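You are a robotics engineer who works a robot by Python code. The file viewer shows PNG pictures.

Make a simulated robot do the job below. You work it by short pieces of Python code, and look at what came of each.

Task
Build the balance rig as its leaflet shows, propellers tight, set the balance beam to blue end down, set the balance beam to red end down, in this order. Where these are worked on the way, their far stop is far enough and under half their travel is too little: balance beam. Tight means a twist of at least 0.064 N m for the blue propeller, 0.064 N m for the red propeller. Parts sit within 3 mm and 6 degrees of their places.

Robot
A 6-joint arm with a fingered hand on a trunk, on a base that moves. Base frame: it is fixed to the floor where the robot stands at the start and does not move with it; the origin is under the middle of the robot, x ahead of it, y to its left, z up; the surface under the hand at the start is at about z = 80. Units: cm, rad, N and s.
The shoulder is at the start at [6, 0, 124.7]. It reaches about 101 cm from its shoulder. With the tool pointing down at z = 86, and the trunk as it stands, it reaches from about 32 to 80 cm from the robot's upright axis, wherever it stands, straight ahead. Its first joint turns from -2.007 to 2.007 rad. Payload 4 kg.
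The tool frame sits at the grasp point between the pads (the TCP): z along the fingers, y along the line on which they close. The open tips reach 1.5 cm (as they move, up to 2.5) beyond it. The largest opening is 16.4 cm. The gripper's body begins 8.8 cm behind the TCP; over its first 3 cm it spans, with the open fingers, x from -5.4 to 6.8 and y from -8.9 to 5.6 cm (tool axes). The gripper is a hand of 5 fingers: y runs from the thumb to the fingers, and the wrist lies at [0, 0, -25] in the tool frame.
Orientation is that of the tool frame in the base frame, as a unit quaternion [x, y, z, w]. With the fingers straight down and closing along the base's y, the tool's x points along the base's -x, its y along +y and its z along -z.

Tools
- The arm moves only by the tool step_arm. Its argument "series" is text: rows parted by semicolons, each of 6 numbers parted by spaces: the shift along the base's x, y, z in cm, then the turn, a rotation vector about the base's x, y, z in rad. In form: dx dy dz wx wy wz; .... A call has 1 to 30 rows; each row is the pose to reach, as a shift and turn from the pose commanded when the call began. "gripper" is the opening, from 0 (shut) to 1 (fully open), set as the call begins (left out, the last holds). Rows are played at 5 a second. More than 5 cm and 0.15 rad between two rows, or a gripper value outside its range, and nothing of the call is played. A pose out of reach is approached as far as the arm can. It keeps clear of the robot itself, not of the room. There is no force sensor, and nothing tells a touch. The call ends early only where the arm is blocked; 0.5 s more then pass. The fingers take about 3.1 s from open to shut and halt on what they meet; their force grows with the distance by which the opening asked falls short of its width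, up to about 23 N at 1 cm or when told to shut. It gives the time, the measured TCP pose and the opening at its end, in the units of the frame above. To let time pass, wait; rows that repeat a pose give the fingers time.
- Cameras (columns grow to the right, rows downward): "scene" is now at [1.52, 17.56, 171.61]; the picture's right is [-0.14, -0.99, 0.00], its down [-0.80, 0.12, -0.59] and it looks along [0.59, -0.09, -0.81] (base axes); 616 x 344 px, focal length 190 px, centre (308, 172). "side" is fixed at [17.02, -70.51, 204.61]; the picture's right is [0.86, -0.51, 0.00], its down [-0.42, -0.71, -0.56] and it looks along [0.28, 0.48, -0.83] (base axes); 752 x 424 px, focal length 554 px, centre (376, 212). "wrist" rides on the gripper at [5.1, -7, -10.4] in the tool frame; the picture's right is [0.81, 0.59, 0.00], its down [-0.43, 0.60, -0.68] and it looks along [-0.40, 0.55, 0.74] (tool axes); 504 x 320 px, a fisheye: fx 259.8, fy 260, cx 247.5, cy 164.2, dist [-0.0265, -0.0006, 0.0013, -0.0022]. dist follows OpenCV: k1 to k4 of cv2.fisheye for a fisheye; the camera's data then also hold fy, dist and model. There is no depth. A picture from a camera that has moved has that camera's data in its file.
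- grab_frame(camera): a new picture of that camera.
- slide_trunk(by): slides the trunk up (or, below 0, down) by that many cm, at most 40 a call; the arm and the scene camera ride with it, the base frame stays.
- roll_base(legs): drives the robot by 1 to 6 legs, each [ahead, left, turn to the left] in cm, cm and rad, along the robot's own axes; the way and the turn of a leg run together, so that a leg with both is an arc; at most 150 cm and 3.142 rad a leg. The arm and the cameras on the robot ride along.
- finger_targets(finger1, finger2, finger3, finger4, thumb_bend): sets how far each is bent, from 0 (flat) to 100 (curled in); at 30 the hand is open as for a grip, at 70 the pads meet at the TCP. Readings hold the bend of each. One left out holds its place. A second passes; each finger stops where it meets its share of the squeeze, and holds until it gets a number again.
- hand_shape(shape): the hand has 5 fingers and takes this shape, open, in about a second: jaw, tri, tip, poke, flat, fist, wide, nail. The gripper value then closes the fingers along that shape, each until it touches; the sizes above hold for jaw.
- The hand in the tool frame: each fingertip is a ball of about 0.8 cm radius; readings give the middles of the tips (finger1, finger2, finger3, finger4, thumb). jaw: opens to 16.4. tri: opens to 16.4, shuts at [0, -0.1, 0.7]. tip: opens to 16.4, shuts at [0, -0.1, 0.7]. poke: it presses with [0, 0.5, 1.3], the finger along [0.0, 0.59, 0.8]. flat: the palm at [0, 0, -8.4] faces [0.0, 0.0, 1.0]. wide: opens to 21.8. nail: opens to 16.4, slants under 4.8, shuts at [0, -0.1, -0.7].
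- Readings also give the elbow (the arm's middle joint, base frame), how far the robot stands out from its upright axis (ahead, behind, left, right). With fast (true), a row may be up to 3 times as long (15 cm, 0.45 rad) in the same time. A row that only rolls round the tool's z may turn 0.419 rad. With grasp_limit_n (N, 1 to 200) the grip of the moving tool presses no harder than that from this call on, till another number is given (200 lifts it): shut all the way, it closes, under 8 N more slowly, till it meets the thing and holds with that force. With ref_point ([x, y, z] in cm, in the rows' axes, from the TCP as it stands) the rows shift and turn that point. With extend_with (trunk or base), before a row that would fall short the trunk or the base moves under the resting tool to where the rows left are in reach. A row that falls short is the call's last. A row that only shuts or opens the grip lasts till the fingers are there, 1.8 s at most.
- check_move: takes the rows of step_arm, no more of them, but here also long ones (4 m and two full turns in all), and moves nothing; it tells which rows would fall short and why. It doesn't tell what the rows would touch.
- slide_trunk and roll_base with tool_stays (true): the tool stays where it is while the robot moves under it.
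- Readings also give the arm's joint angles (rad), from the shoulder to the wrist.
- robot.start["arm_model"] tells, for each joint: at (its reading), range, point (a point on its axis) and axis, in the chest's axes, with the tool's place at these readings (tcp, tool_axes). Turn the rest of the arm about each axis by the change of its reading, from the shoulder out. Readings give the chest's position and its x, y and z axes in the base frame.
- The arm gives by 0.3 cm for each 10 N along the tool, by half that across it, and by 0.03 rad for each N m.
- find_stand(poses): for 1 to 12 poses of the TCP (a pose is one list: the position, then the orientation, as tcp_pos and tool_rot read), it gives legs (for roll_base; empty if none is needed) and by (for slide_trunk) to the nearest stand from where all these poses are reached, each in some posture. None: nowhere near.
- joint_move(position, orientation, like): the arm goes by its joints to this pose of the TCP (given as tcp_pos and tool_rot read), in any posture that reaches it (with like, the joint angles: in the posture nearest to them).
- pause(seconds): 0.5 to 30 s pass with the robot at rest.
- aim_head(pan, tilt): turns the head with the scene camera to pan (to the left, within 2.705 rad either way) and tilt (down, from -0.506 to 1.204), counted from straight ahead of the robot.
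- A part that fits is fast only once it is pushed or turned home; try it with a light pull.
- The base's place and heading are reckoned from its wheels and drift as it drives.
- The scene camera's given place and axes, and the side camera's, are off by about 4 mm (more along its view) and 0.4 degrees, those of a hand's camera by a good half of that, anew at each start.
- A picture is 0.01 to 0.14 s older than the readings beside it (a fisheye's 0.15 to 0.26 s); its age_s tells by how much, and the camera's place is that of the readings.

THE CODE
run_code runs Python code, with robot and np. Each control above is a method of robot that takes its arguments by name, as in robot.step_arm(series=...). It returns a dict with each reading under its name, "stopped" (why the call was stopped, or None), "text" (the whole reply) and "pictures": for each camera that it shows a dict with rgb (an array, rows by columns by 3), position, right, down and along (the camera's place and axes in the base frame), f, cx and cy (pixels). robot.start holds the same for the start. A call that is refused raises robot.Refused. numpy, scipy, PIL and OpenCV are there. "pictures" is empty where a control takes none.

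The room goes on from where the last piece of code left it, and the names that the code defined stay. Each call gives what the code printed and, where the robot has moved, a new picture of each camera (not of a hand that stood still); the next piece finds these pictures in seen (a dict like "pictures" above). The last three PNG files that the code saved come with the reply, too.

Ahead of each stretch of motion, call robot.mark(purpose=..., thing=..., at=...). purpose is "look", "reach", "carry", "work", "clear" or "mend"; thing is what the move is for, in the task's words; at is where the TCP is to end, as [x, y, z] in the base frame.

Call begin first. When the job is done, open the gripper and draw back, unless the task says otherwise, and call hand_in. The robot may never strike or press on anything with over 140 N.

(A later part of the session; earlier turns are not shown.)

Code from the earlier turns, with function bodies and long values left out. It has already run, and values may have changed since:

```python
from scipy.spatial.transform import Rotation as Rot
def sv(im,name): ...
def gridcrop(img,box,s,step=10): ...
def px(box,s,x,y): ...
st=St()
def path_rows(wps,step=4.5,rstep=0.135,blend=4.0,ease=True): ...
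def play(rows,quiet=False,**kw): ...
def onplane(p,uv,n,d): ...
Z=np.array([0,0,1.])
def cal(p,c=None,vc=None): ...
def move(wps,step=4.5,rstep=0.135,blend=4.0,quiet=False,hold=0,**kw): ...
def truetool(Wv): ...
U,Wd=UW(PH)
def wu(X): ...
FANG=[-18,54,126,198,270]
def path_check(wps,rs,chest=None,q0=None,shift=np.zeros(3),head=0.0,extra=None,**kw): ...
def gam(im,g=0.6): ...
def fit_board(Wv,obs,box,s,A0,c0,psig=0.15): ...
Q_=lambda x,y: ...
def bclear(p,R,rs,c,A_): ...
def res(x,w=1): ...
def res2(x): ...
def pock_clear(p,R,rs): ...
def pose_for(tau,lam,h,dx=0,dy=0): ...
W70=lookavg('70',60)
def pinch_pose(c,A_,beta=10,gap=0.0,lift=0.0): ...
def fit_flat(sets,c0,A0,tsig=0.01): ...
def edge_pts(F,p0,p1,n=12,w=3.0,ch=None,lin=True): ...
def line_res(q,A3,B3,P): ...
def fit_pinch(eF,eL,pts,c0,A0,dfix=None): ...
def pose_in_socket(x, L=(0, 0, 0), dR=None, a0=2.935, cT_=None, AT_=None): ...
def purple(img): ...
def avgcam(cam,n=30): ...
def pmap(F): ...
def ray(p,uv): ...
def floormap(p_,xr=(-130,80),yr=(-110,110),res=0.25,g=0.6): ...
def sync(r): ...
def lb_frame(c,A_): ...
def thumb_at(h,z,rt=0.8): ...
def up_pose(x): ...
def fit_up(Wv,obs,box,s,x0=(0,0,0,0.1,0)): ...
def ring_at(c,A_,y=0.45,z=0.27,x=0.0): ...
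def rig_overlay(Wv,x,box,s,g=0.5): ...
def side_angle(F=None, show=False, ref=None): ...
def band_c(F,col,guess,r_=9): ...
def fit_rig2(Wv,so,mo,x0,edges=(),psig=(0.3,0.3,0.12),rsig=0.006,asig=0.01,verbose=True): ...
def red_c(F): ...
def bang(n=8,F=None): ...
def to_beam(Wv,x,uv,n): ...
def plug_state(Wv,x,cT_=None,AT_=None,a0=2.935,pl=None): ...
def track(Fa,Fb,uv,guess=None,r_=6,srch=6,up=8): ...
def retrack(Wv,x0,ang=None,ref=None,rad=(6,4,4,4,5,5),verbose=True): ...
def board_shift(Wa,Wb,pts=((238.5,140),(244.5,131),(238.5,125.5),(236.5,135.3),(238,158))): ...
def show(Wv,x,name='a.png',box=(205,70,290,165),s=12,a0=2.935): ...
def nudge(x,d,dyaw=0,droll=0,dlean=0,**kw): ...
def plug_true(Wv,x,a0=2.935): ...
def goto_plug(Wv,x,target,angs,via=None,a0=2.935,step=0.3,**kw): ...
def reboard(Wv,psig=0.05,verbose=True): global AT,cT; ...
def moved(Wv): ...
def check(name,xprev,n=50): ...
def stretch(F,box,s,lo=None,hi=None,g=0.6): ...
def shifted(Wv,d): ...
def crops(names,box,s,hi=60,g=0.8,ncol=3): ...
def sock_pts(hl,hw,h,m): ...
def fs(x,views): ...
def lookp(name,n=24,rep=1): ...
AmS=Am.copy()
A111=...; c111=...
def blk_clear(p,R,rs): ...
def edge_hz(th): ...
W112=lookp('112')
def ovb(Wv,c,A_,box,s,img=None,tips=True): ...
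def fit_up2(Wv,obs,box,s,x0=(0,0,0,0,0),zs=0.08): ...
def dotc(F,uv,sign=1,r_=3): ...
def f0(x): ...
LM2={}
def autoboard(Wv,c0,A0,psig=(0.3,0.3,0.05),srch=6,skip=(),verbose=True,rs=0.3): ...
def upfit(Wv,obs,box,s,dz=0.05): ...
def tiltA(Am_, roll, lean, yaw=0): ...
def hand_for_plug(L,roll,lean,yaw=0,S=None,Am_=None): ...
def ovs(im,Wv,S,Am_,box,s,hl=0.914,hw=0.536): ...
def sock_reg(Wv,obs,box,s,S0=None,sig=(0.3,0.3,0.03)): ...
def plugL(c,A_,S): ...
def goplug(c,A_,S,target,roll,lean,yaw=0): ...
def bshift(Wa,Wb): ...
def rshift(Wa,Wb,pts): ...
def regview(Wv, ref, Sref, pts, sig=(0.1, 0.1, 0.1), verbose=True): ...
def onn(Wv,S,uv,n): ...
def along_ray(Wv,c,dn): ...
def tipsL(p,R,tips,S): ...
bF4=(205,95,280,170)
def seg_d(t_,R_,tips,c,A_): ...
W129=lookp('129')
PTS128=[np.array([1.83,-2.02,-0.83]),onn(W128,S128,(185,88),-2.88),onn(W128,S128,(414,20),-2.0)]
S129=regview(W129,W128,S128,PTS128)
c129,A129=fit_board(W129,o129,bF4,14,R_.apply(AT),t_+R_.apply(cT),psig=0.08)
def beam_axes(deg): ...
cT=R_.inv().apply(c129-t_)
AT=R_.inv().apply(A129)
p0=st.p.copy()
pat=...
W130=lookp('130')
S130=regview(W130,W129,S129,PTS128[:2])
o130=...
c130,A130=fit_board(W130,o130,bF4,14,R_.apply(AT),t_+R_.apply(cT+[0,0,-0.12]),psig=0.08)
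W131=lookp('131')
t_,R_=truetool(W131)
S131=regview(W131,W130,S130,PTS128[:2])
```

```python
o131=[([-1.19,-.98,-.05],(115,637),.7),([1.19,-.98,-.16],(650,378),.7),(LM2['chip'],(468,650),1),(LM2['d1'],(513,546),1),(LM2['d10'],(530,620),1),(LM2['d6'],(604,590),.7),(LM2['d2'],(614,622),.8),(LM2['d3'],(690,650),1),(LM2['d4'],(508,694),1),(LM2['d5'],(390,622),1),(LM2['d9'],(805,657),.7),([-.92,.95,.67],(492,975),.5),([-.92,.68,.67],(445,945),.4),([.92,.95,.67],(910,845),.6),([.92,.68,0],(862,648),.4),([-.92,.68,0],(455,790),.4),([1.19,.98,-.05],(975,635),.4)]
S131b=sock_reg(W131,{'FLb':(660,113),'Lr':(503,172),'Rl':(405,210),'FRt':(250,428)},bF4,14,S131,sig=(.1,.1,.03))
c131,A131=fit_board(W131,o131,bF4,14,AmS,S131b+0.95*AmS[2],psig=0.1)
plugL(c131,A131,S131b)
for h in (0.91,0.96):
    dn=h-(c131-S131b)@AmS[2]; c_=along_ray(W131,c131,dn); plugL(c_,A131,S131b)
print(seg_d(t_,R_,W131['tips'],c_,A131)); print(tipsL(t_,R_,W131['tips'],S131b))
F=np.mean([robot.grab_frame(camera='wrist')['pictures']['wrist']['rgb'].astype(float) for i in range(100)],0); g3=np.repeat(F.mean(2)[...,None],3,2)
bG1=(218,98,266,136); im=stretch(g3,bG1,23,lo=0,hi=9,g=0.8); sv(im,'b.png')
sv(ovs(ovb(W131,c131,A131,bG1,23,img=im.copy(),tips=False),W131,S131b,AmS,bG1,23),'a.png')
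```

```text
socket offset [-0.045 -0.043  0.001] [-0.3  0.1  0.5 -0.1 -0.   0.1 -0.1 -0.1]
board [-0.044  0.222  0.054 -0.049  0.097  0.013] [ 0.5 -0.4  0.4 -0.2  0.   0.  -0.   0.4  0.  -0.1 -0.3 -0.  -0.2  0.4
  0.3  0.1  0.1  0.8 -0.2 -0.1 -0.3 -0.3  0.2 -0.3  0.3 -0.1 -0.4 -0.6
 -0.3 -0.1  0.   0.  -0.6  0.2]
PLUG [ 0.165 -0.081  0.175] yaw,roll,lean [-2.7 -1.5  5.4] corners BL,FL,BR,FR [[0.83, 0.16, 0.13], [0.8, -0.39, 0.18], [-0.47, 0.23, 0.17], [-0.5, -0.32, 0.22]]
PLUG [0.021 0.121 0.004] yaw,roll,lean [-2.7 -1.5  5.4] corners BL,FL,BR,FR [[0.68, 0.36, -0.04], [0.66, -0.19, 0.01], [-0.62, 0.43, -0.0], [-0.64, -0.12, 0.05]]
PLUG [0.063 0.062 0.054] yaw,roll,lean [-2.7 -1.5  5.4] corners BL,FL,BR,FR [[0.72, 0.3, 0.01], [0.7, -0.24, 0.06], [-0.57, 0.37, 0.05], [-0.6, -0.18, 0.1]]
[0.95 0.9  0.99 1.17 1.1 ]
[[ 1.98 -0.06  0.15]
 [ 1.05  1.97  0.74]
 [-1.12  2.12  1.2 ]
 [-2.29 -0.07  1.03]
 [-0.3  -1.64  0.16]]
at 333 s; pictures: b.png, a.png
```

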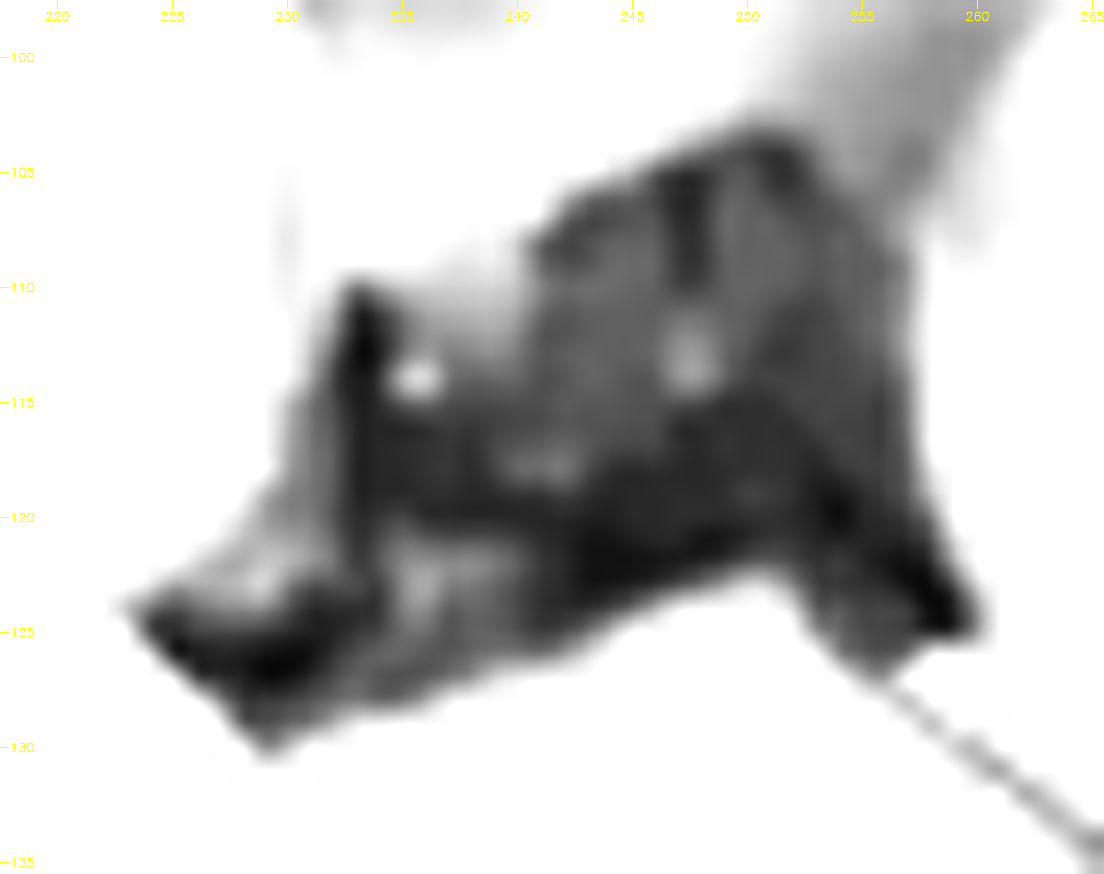

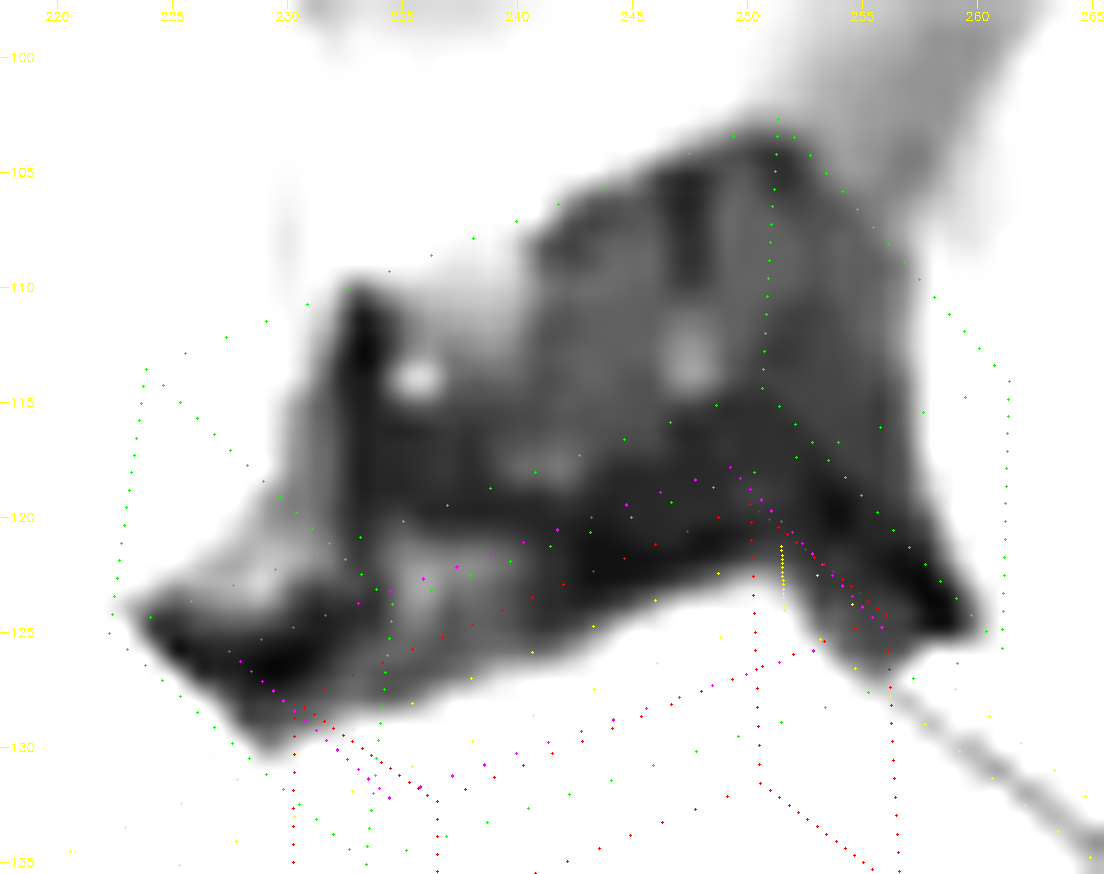

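```python
dn=0.95-(c131-S131b)@AmS[2]; cB_=along_ray(W131,c131,dn); AB_=tiltA(AmS,0,0,-1.5)
def cap_pose(c,A_,gap=0.0,lean=26.5,yh=0.82):
    th=np.radians(lean); ty=np.cos(th)*A_[1]+np.sin(th)*A_[2]; tz=np.sin(th)*A_[1]-np.cos(th)*A_[2]
    R=Rot.from_matrix(np.array([A_[0],ty,tz]).T)
    return c+np.array([0,yh,0.67+0.8+gap])@A_-R.apply([0,1.15,0.68]),R
def cmd_of(Wv,p,R):
    # commanded pose that brings the true tool (as seen in Wv) to p,R
    t_,R_=truetool(Wv); dR=R*R_.inv(); return st.p+(p-t_),dR*st.R
pc,Rc=cap_pose(cB_,AB_,gap=0.7); pcc,Rcc=cmd_of(W131,pc,Rc)
print(wu(pcc),np.degrees(AmS@(Rcc*st.R.inv()).as_rotvec()))
rsO=[3.3,2.4,2.4,2.58,3.5]; rsC=[1.03,1.44,1.44,1.03,3.5]
def tips_of(rs): return np.array([[r_*np.cos(np.radians(a_)),r_*np.sin(np.radians(a_)),0.68] for r_,a_ in zip(rs,FANG)])
print(((pc+Rc.apply(tips_of(rsC))-cB_)@AB_.T).round(2))
Rh=Rot.from_rotvec(0.4*(Rcc*st.R.inv()).as_rotvec())*st.R
wps=[(st.p+1.5*AmS[2],Rh),(pcc,Rcc)]; path_check(wps,rsO)
t_,R_=truetool(W131)
for p,R in path_rows(wps,step=0.4,rstep=0.06,blend=0): print(bclear(p+t_-st.p,R*st.R.inv()*R_,rsO,cB_,AB_),tipsL(p+t_-st.p,R*st.R.inv()*R_,tips_of(rsO),S131b)[[0,3,4]].tolist())
```

```text
[60.206 25.601 97.095] [-13.006  13.058   0.427]
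[[ 0.98 -0.49  1.51]
 [ 0.85  0.83  2.18]
 [-0.85  0.83  2.18]
 [-0.98 -0.49  1.51]
 [-0.   -3.34  0.1 ]]
4 rows; ik ok True hand {'wall': 35.1, 'table': 12.8, 'quad': 12.6, 'rig': 38.6} arm {'wall': 40.8, 'table': 31.9, 'quad': 26.7, 'rig': 56.2} 
  q end [-0.882  0.764  0.     1.716 -0.922  0.711  1.298] qmin [-0.883  0.764  0.     1.44  -0.922  0.711  1.021] qmax [-0.882  0.928  0.     1.716 -0.711  1.017  1.298]
[0.91 0.43 0.62 0.67 1.29] [[2.83, -0.55, -0.01], [-2.62, -0.11, 1.2], [-0.46, -2.83, 0.06]]
[0.8  0.51 0.68 0.75 1.17] [[2.86, -0.52, 0.44], [-2.61, -0.1, 1.52], [-0.43, -2.79, 0.37]]
[0.8  0.58 0.84 0.89 1.1 ] [[2.9, -0.49, 0.88], [-2.6, -0.08, 1.85], [-0.39, -2.75, 0.68]]
[0.88 0.79 1.09 1.07 1.05] [[2.93, -0.45, 1.33], [-2.59, -0.07, 2.17], [-0.36, -2.71, 1.0]]
[1.03 0.86 1.11 1.08 1.17] [[3.0, -0.59, 1.6], [-2.54, -0.22, 2.24], [-0.27, -2.82, 1.05]]
[1.19 0.94 1.1  1.04 1.32] [[3.08, -0.77, 1.82], [-2.49, -0.42, 2.24], [-0.17, -2.97, 1.05]]
[1.37 1.09 1.14 1.   1.46] [[3.16, -0.96, 2.05], [-2.42, -0.62, 2.25], [-0.06, -3.12, 1.04]]
[1.45 1.17 1.17 0.98 1.52] [[3.19, -1.05, 2.15], [-2.4, -0.7, 2.25], [-0.01, -3.18, 1.05]]
at 333 s; pictures: none, as the robot has not moved
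```

```python
robot.mark(purpose='work',thing='purple board',at=[float(v) for v in pcc.round(1)])
r=move([(st.p+0.18*AmS[2],None)],quiet=True)
r=robot.finger_targets(finger1=58,finger2=62,finger3=62,finger4=61,thumb_bend=57); r=robot.pause(seconds=0.5)
pcc2=pcc-0.1*AmS[2]*0
r=move([(st.p+1.35*AmS[2],Rh),(pcc,Rcc)],step=0.6,rstep=0.08,blend=0,quiet=True)
W132=lookp('132'); print(W132['tips'],bang())
bH1=(195,70,290,165)
sv(ovs(ovb(W132,cB_,AB_,bH1,11,img=stretch(W132['F'],bH1,11,lo=0,hi=150,g=0.55)),W132,S131b,AmS,bH1,11),'a.png'); sv(stretch(W132['F'],bH1,11,lo=0,hi=70,g=0.6),'b.png')
```

```text
camtool err [-0.333  0.052  0.126] [-1.46   6.948 10.121]
t 337.9 err [-0.38  0.12  0.25] in beam [ 0.09 -0.35  0.3 ] bend [57.0, 62.0, 62.0, 61.0, 56.0] open 2.68
[[ 3.28 -1.13  0.72]
 [ 1.38  1.94  0.67]
 [-1.44  2.07  0.7 ]
 [-2.53 -0.9   0.72]
 [-0.03 -3.59  0.67]] -20.88
at 338 s; pictures: scene, wrist, side, a.png, b.png
```

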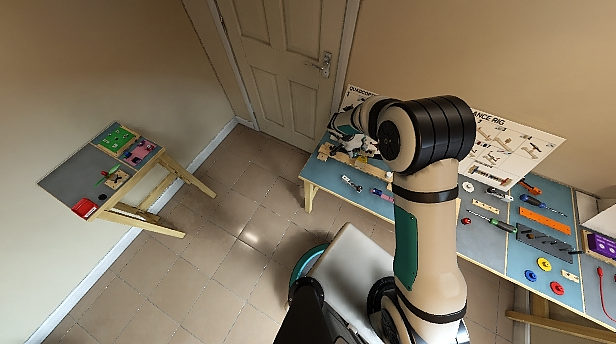

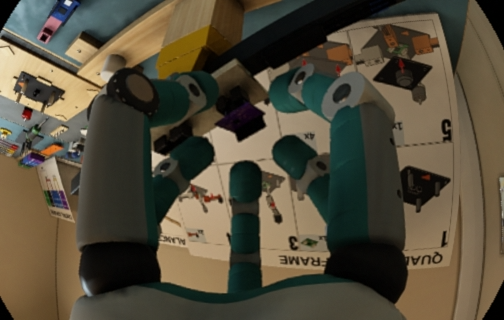

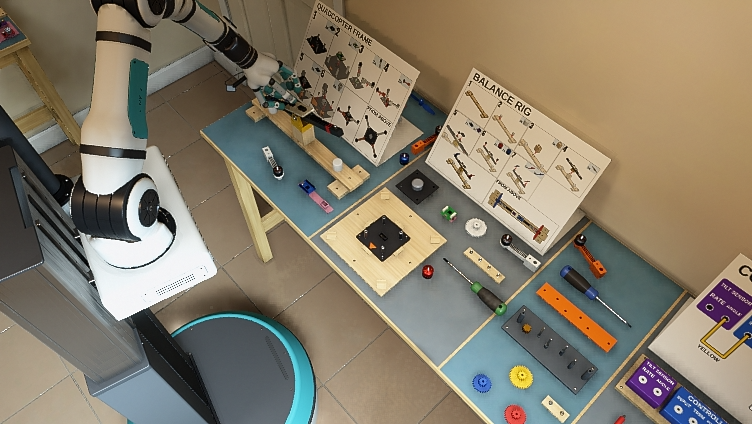

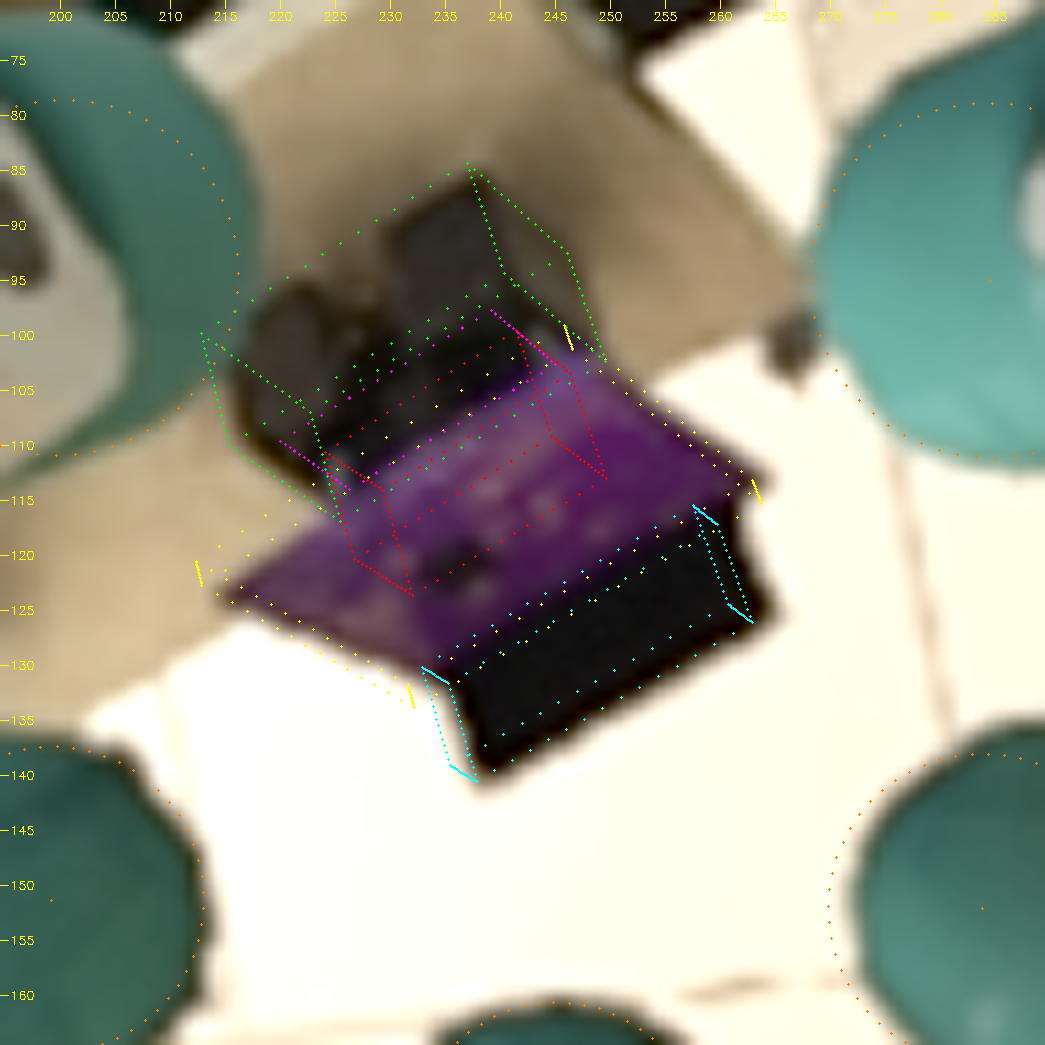

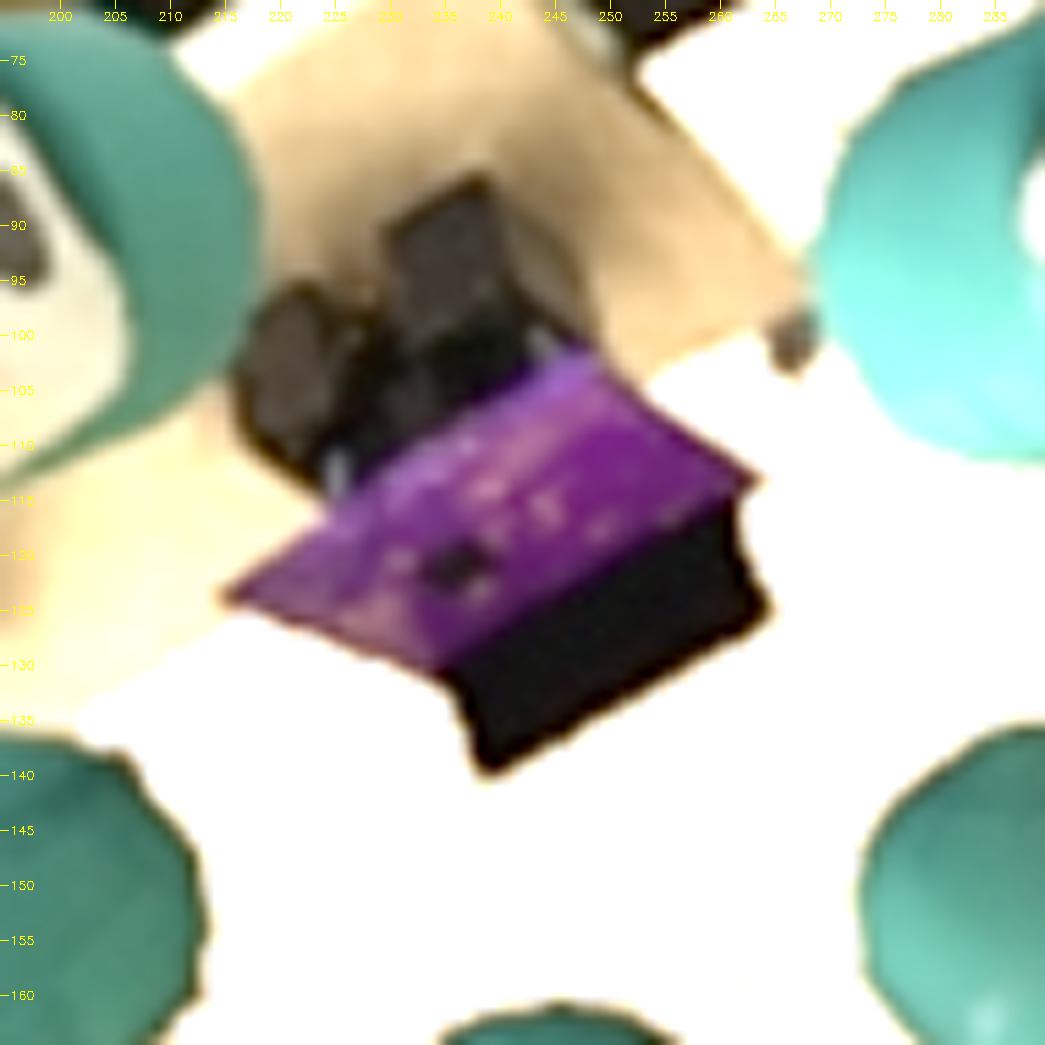

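```python
W133=lookp('133',n=40,rep=3)
bG2=(208,80,268,144); g3=np.repeat(W133['F'].mean(2)[...,None],3,2)
sv(stretch(g3,(210,82,256,122),24,lo=0,hi=14,g=0.8),'a.png'); sv(stretch(W133['F'],bG2,17,lo=0,hi=140,g=0.55),'b.png')
print(np.abs(W133['F']-W132['F'])[90:130,215:260].mean(), ((cal(W133)['position']-S131b)@AmS.T).round(1))
```

```text
camtool err [-0.333  0.052  0.116] [-1.554  7.025 10.136]
t 339.4 err [-0.38  0.12  0.24] in beam [ 0.1  -0.35  0.29] bend [57.0, 62.0, 62.0, 61.0, 56.0] open 2.68
1.1419799382716052 [  5.  -11.4   9.6]
at 339 s; pictures: scene, wrist, side, a.png, b.png
```

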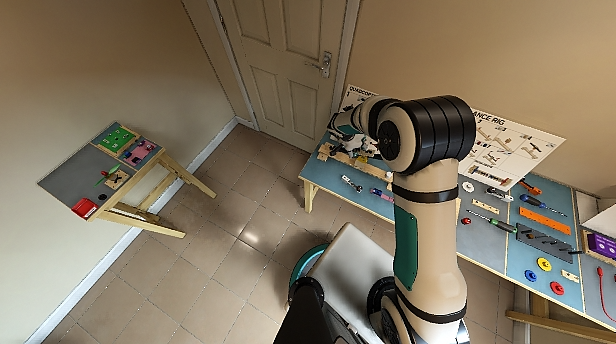

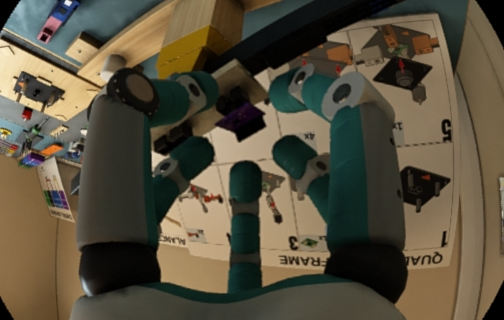

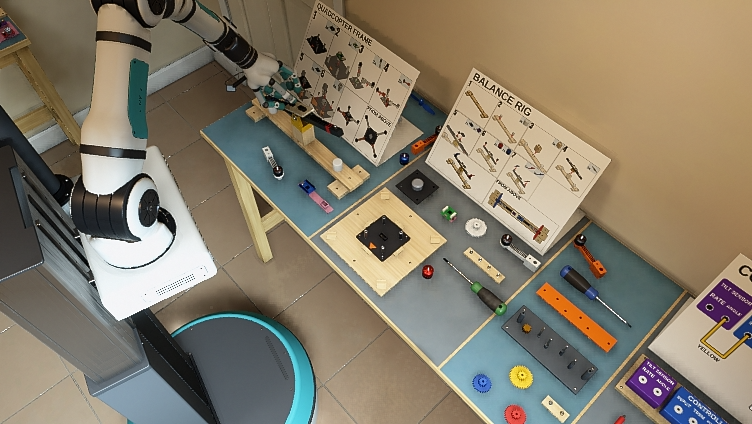

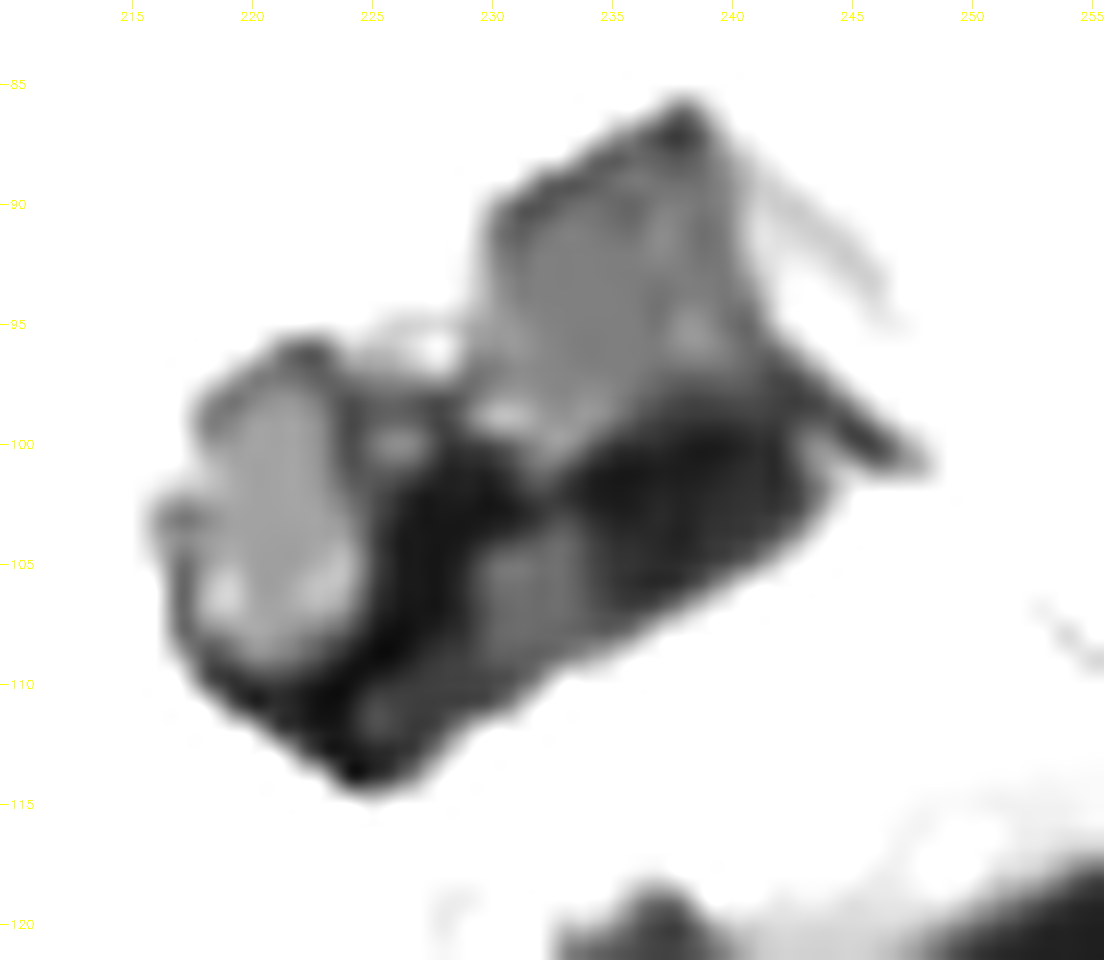

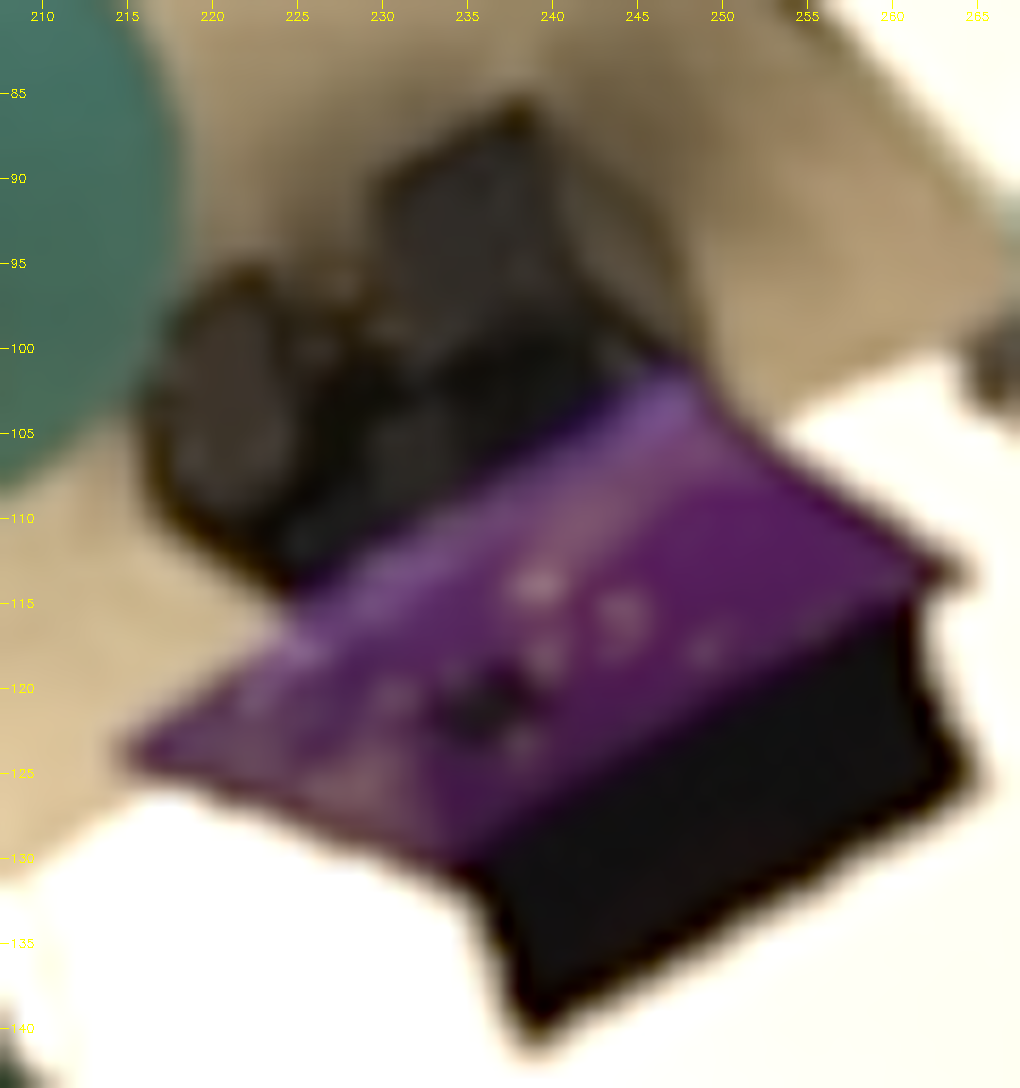

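```python
S133=sock_reg(W133,{'FLb':(520,85),'Lr':(367,182),'Rl':(245,255),'FRt':(150,515),'BLt':(715,372)},bG2,17,S131b,sig=(.15,.15,.15))
o133=[([-1.19,-.98,-.05],(105,752),.7),([1.19,-.98,-.16],(678,352),.7),(LM2['chip'],(478,708),1),(LM2['d1'],(535,585),1),(LM2['d10'],(545,657),.8),(LM2['d6'],(622,607),.7),(LM2['d3'],(704,650),1),(LM2['d4'],(520,742),.7),(LM2['d5'],(395,695),.8),([-.92,.95,.67],(540,1062),.6),([.92,.95,.67],(987,785),.6),([1.19,.98,-.05],(985,572),.6),([-.92,.68,0],(460,875),.3)]
c133,A133=fit_board(W133,o133,bG2,17,A131,S133+np.array([0.05,0.1,0.95])@AmS,psig=0.1)
c133=along_ray(W133,c133,0.95-(c133-S133)@AmS[2]); plugL(c133,A133,S133); print(((c133-S133)@AmS.T).round(2))
AB_=tiltA(AmS,0,1.5,-1.0)
pc,Rc=cap_pose(c133,AB_,gap=0.0,lean=26.5); pcc,Rcc=cmd_of(W133,pc,Rc); print(((pcc-st.p)@AmS.T).round(2),np.degrees(AmS@(Rcc*st.R.inv()).as_rotvec()).round(1))
t_,R_=truetool(W133)
for k in np.linspace(0,1,5): print(bclear(t_,R_,np.array([3.4,2.4,2.4,2.6,3.6])*(1-k)+k*np.array([1.0,1.44,1.44,1.0,3.6]),c133,A133))
```

```text
socket offset [-0.006  0.134 -0.091] [-0.4 -0.2 -0.3 -0.3  0.3 -0.3 -0.1 -0.   0.6  0.8]
board [-0.038  0.119  0.114  0.007 -0.026 -0.009] [ 0.5  0.4 -0.2  0.3  0.1 -0.3 -0.1 -0.2  0.  -0.2 -0.2 -0.1  0.3  0.2
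 -0.1  0.7  0.2 -0.3  0.2 -0.7 -0.7  0.1 -0.8  0.5 -0.1 -0.1]
PLUG [0.017 0.226 0.043] yaw,roll,lean [-1.7 -1.4  4.1] corners BL,FL,BR,FR [[0.67, 0.48, 0.01], [0.66, -0.07, 0.05], [-0.62, 0.52, 0.04], [-0.64, -0.03, 0.08]]
[0.04 0.29 0.95]
[-0.04  0.31 -0.78] [ 1.4  0.1 -0.9]
[1.64 1.28 1.22 0.96 1.88]
[1.2  1.15 1.1  0.76 1.88]
[0.87 1.03 0.98 0.64 1.88]
[0.7  0.93 0.88 0.63 1.88]
[0.74 0.84 0.8  0.7  1.88]
at 339 s; pictures: none, as the robot has not moved
```

```python
def bp(Wv,c,A_,uv,axis,val):
    X=onplane(cal(Wv),np.array(uv,float),A_[axis],(c+val*A_[axis])@A_[axis]); return ((X-c)@A_.T).round(2)
for y in (-0.42,-0.5):
    print('133 key bottom',y,bp(W133,c133,A133,(229,104.8),1,y),bp(W133,c133,A133,(233.6,102.3),1,y))
    print('131 key bottom',y,bp(W131,c131,A131,(234,121.5),1,y),bp(W131,c131,A131,(240.5,119.8),1,y))
b112=(206,83,278,151)
o112=[([1.19,-.98,-.16],(705,283),.7),([1.19,.98,-.1],(888,368),.5),([.92,.95,.67],(915,552),.8),([.92,.68,0],(815,400),.5),(LM2['d3'],(688,452),.3),([0.3,-.98,-.16],(520,398),.2)]
c112,A112=fit_board(W112,o112,b112,15,A111,c111,psig=0.08); print((A112@A111.T).round(3))
for y in (-0.275,): print('112 FL, FR bottom',bp(W112,c112,A112,px(b112,15,588,210),1,y),bp(W112,c112,A112,px(b112,15,322,385),1,y))
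for y in (-0.42,-0.5): print('112 key',y,bp(W112,c112,A112,px(b112,15,468,272),1,y),bp(W112,c112,A112,px(b112,15,405,315),1,y))
print('112 BL bottom (x=.65)',bp(W112,c112,A112,px(b112,15,632,240),0,.65),bp(W112,c112,A112,px(b112,15,660,295),0,.65))
a_=stretch(W112['F'],(222,92,258,116),30,lo=10,hi=90,g=0.9); sv(a_,'a.png')
sv(stretch(W70['F'],(220,130,268,172),24,lo=0,hi=45,g=0.7),'b.png')
```

```text
133 key bottom -0.42 [-0.16 -0.42 -1.07] [ 0.18 -0.42 -1.03]
131 key bottom -0.42 [-0.29 -0.42 -1.1 ] [ 0.14 -0.42 -1.02]
133 key bottom -0.5 [-0.13 -0.5  -1.01] [ 0.21 -0.5  -0.97]
131 key bottom -0.5 [-0.22 -0.5  -1.03] [ 0.2  -0.5  -0.95]
board [-0.074  0.003  0.007 -0.035  0.008 -0.005] [-0.  -0.   0.  -0.1 -0.3 -0.1  0.2  0.2  0.2  0.1 -0.1 -0. ]
[[ 1.    -0.014  0.022]
 [ 0.015  1.    -0.024]
 [-0.022  0.025  0.999]]
112 FL, FR bottom [ 0.68 -0.27 -0.93] [-0.69 -0.27 -0.9 ]
112 key -0.42 [ 0.15 -0.42 -0.92] [-0.17 -0.42 -0.91]
112 key -0.5 [ 0.18 -0.5  -0.89] [-0.14 -0.5  -0.88]
112 BL bottom (x=.65) [ 0.65  0.19 -0.89] [ 0.65  0.2  -0.62]
at 339 s; pictures: a.png, b.png
```

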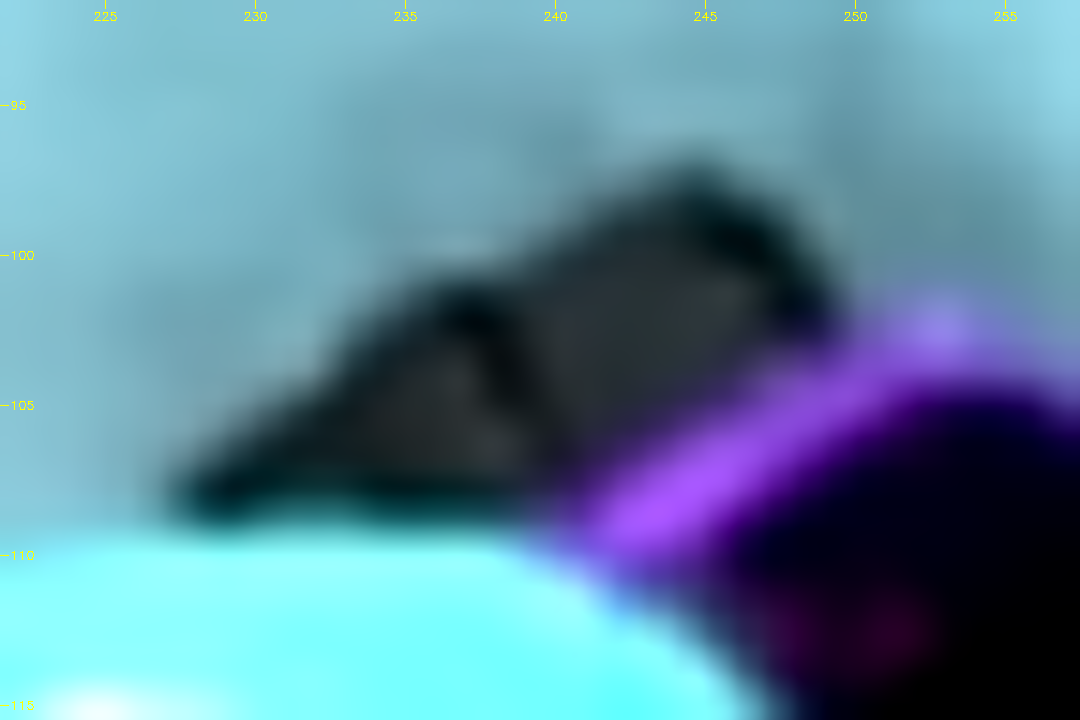

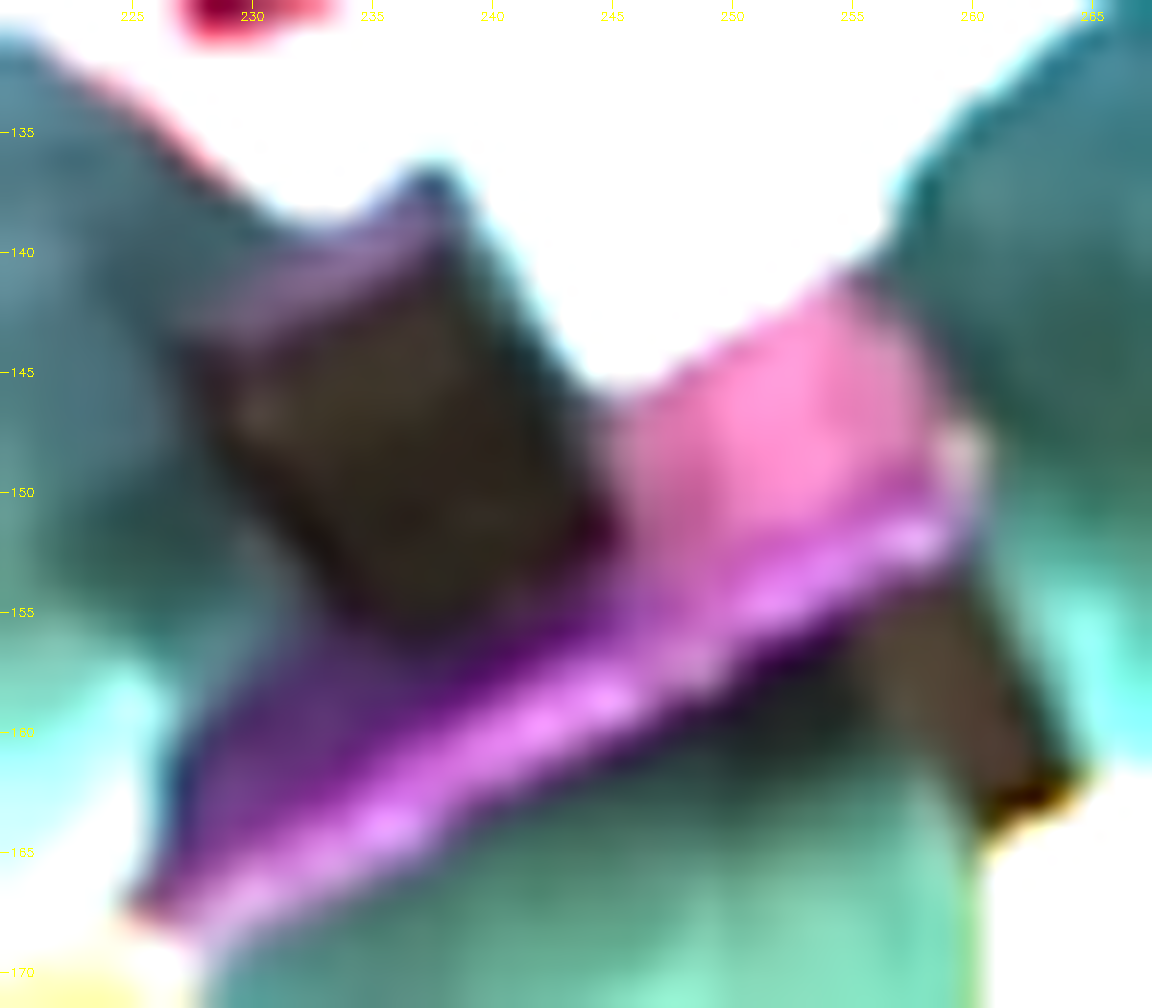

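```python
pcc=pcc-0.05*AmS[1]
r=move([(pcc+0.65*AmS[2],Rcc)],step=0.3,quiet=True)
r=robot.finger_targets(finger1=69,finger2=67,finger3=67,finger4=69); r=robot.pause(seconds=1.0)
W134=lookp('134'); print(W134['tips'])
t_,R_=truetool(W134); print(((t_+R_.apply(W134['tips'])-c133)@AB_.T).round(2))
bH1=(200,70,290,165)
sv(ovs(ovb(W134,c133,A133,bH1,11,img=stretch(W134['F'],bH1,11,lo=0,hi=100,g=0.55)),W134,S133,AmS,bH1,11),'a.png')
```

```text
camtool err [-0.584  0.122  0.181] [0.26  2.23  7.742]
t 342.8 err [-0.48  0.01  0.06] in beam [ 0.08 -0.47  0.09] bend [66.0, 67.0, 67.0, 70.0, 56.0] open 2.01
[[ 1.35 -0.35  0.87]
 [ 0.81  1.16  0.61]
 [-0.73  1.19  0.55]
 [-0.7  -0.27  0.61]
 [-0.03 -3.59  0.67]]
[[ 1.35 -0.5   1.28]
 [ 0.81  0.73  2.19]
 [-0.73  0.73  2.26]
 [-0.7  -0.55  1.55]
 [-0.02 -3.48  0.  ]]
at 343 s; pictures: scene, wrist, side, a.png
```

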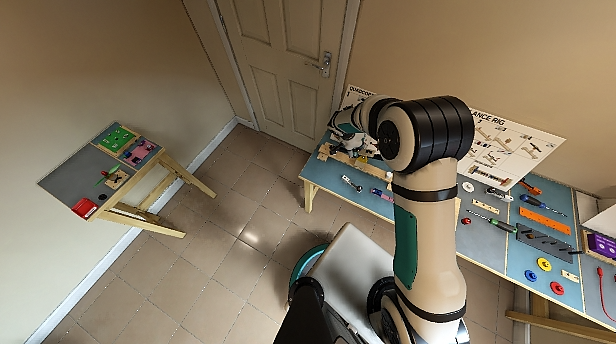

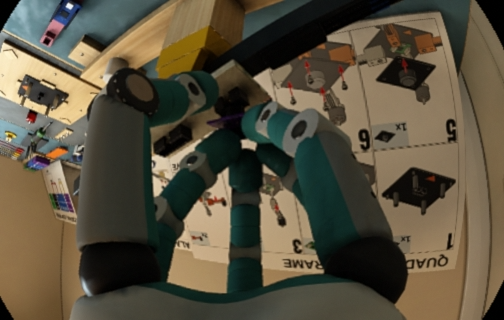

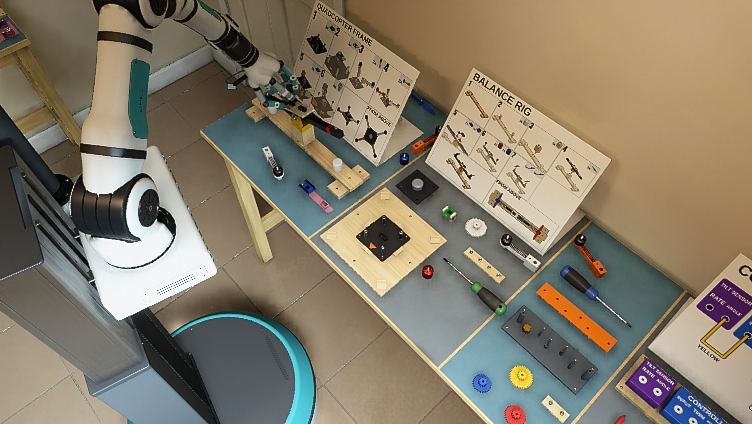

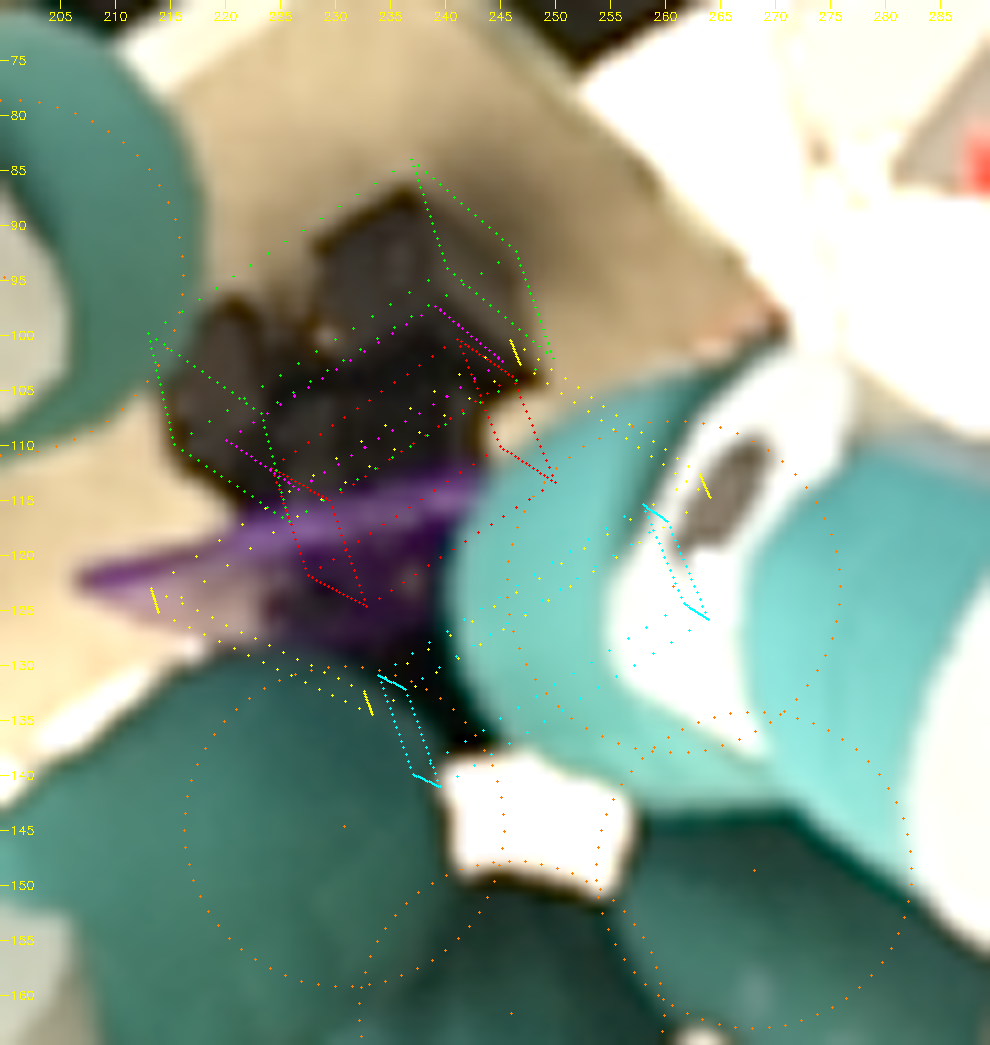

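```python
F=np.mean([robot.grab_frame(camera='wrist')['pictures']['wrist']['rgb'].astype(float) for i in range(60)],0); print(np.abs(F-W134['F'])[100:140,205:260].mean())
bG3=(200,82,264,146)
sv(stretch(F,bG3,17,lo=0,hi=90,g=0.55),'a.png'); g3=np.repeat(F.mean(2)[...,None],3,2); sv(stretch(g3,bG3,17,lo=0,hi=16,g=0.7),'b.png')
print(st.last['text'])
sv(gridcrop(gam(avgcam('side',30)['rgb'],0.6),(265,75,325,125),16,10),'c.png')
```

```text
0.423753787878788
time: 342.8
tcp_pos: [53.3, 37.62, 97.05]
tool_rot: [0.568, 0.775, 0.056, 0.271]
opening: 2.01
shape: fingers
bend: [66.0, 67.0, 67.0, 70.0, 56.0]
fingertips: [[1.35, -0.35, 0.87], [0.81, 1.16, 0.61], [-0.73, 1.19, 0.55], [-0.7, -0.27, 0.61], [-0.03, -3.59, 0.67]]
joint angles: [-0.888, 0.761, 0.0, 1.707, -0.881, 0.726, 1.272]
elbow: [23.07, 21.22, 147.43]
trunk travel left (down, up): [-77.5, 21.5]
robot x, y, heading: [0.11, -0.01, -0.003]
stands out: [56.7, 31.1, 48.4, 30.8]
chest position: [0.12, 0.5, 124.72]
chest axes: [[1.0, -0.0054, -0.0011], [0.0054, 1.0, -0.0027], [0.0011, 0.0027, 1.0]]
head pan, tilt: [0.702, 1.1]
at 343 s; pictures: a.png, b.png, c.png
```

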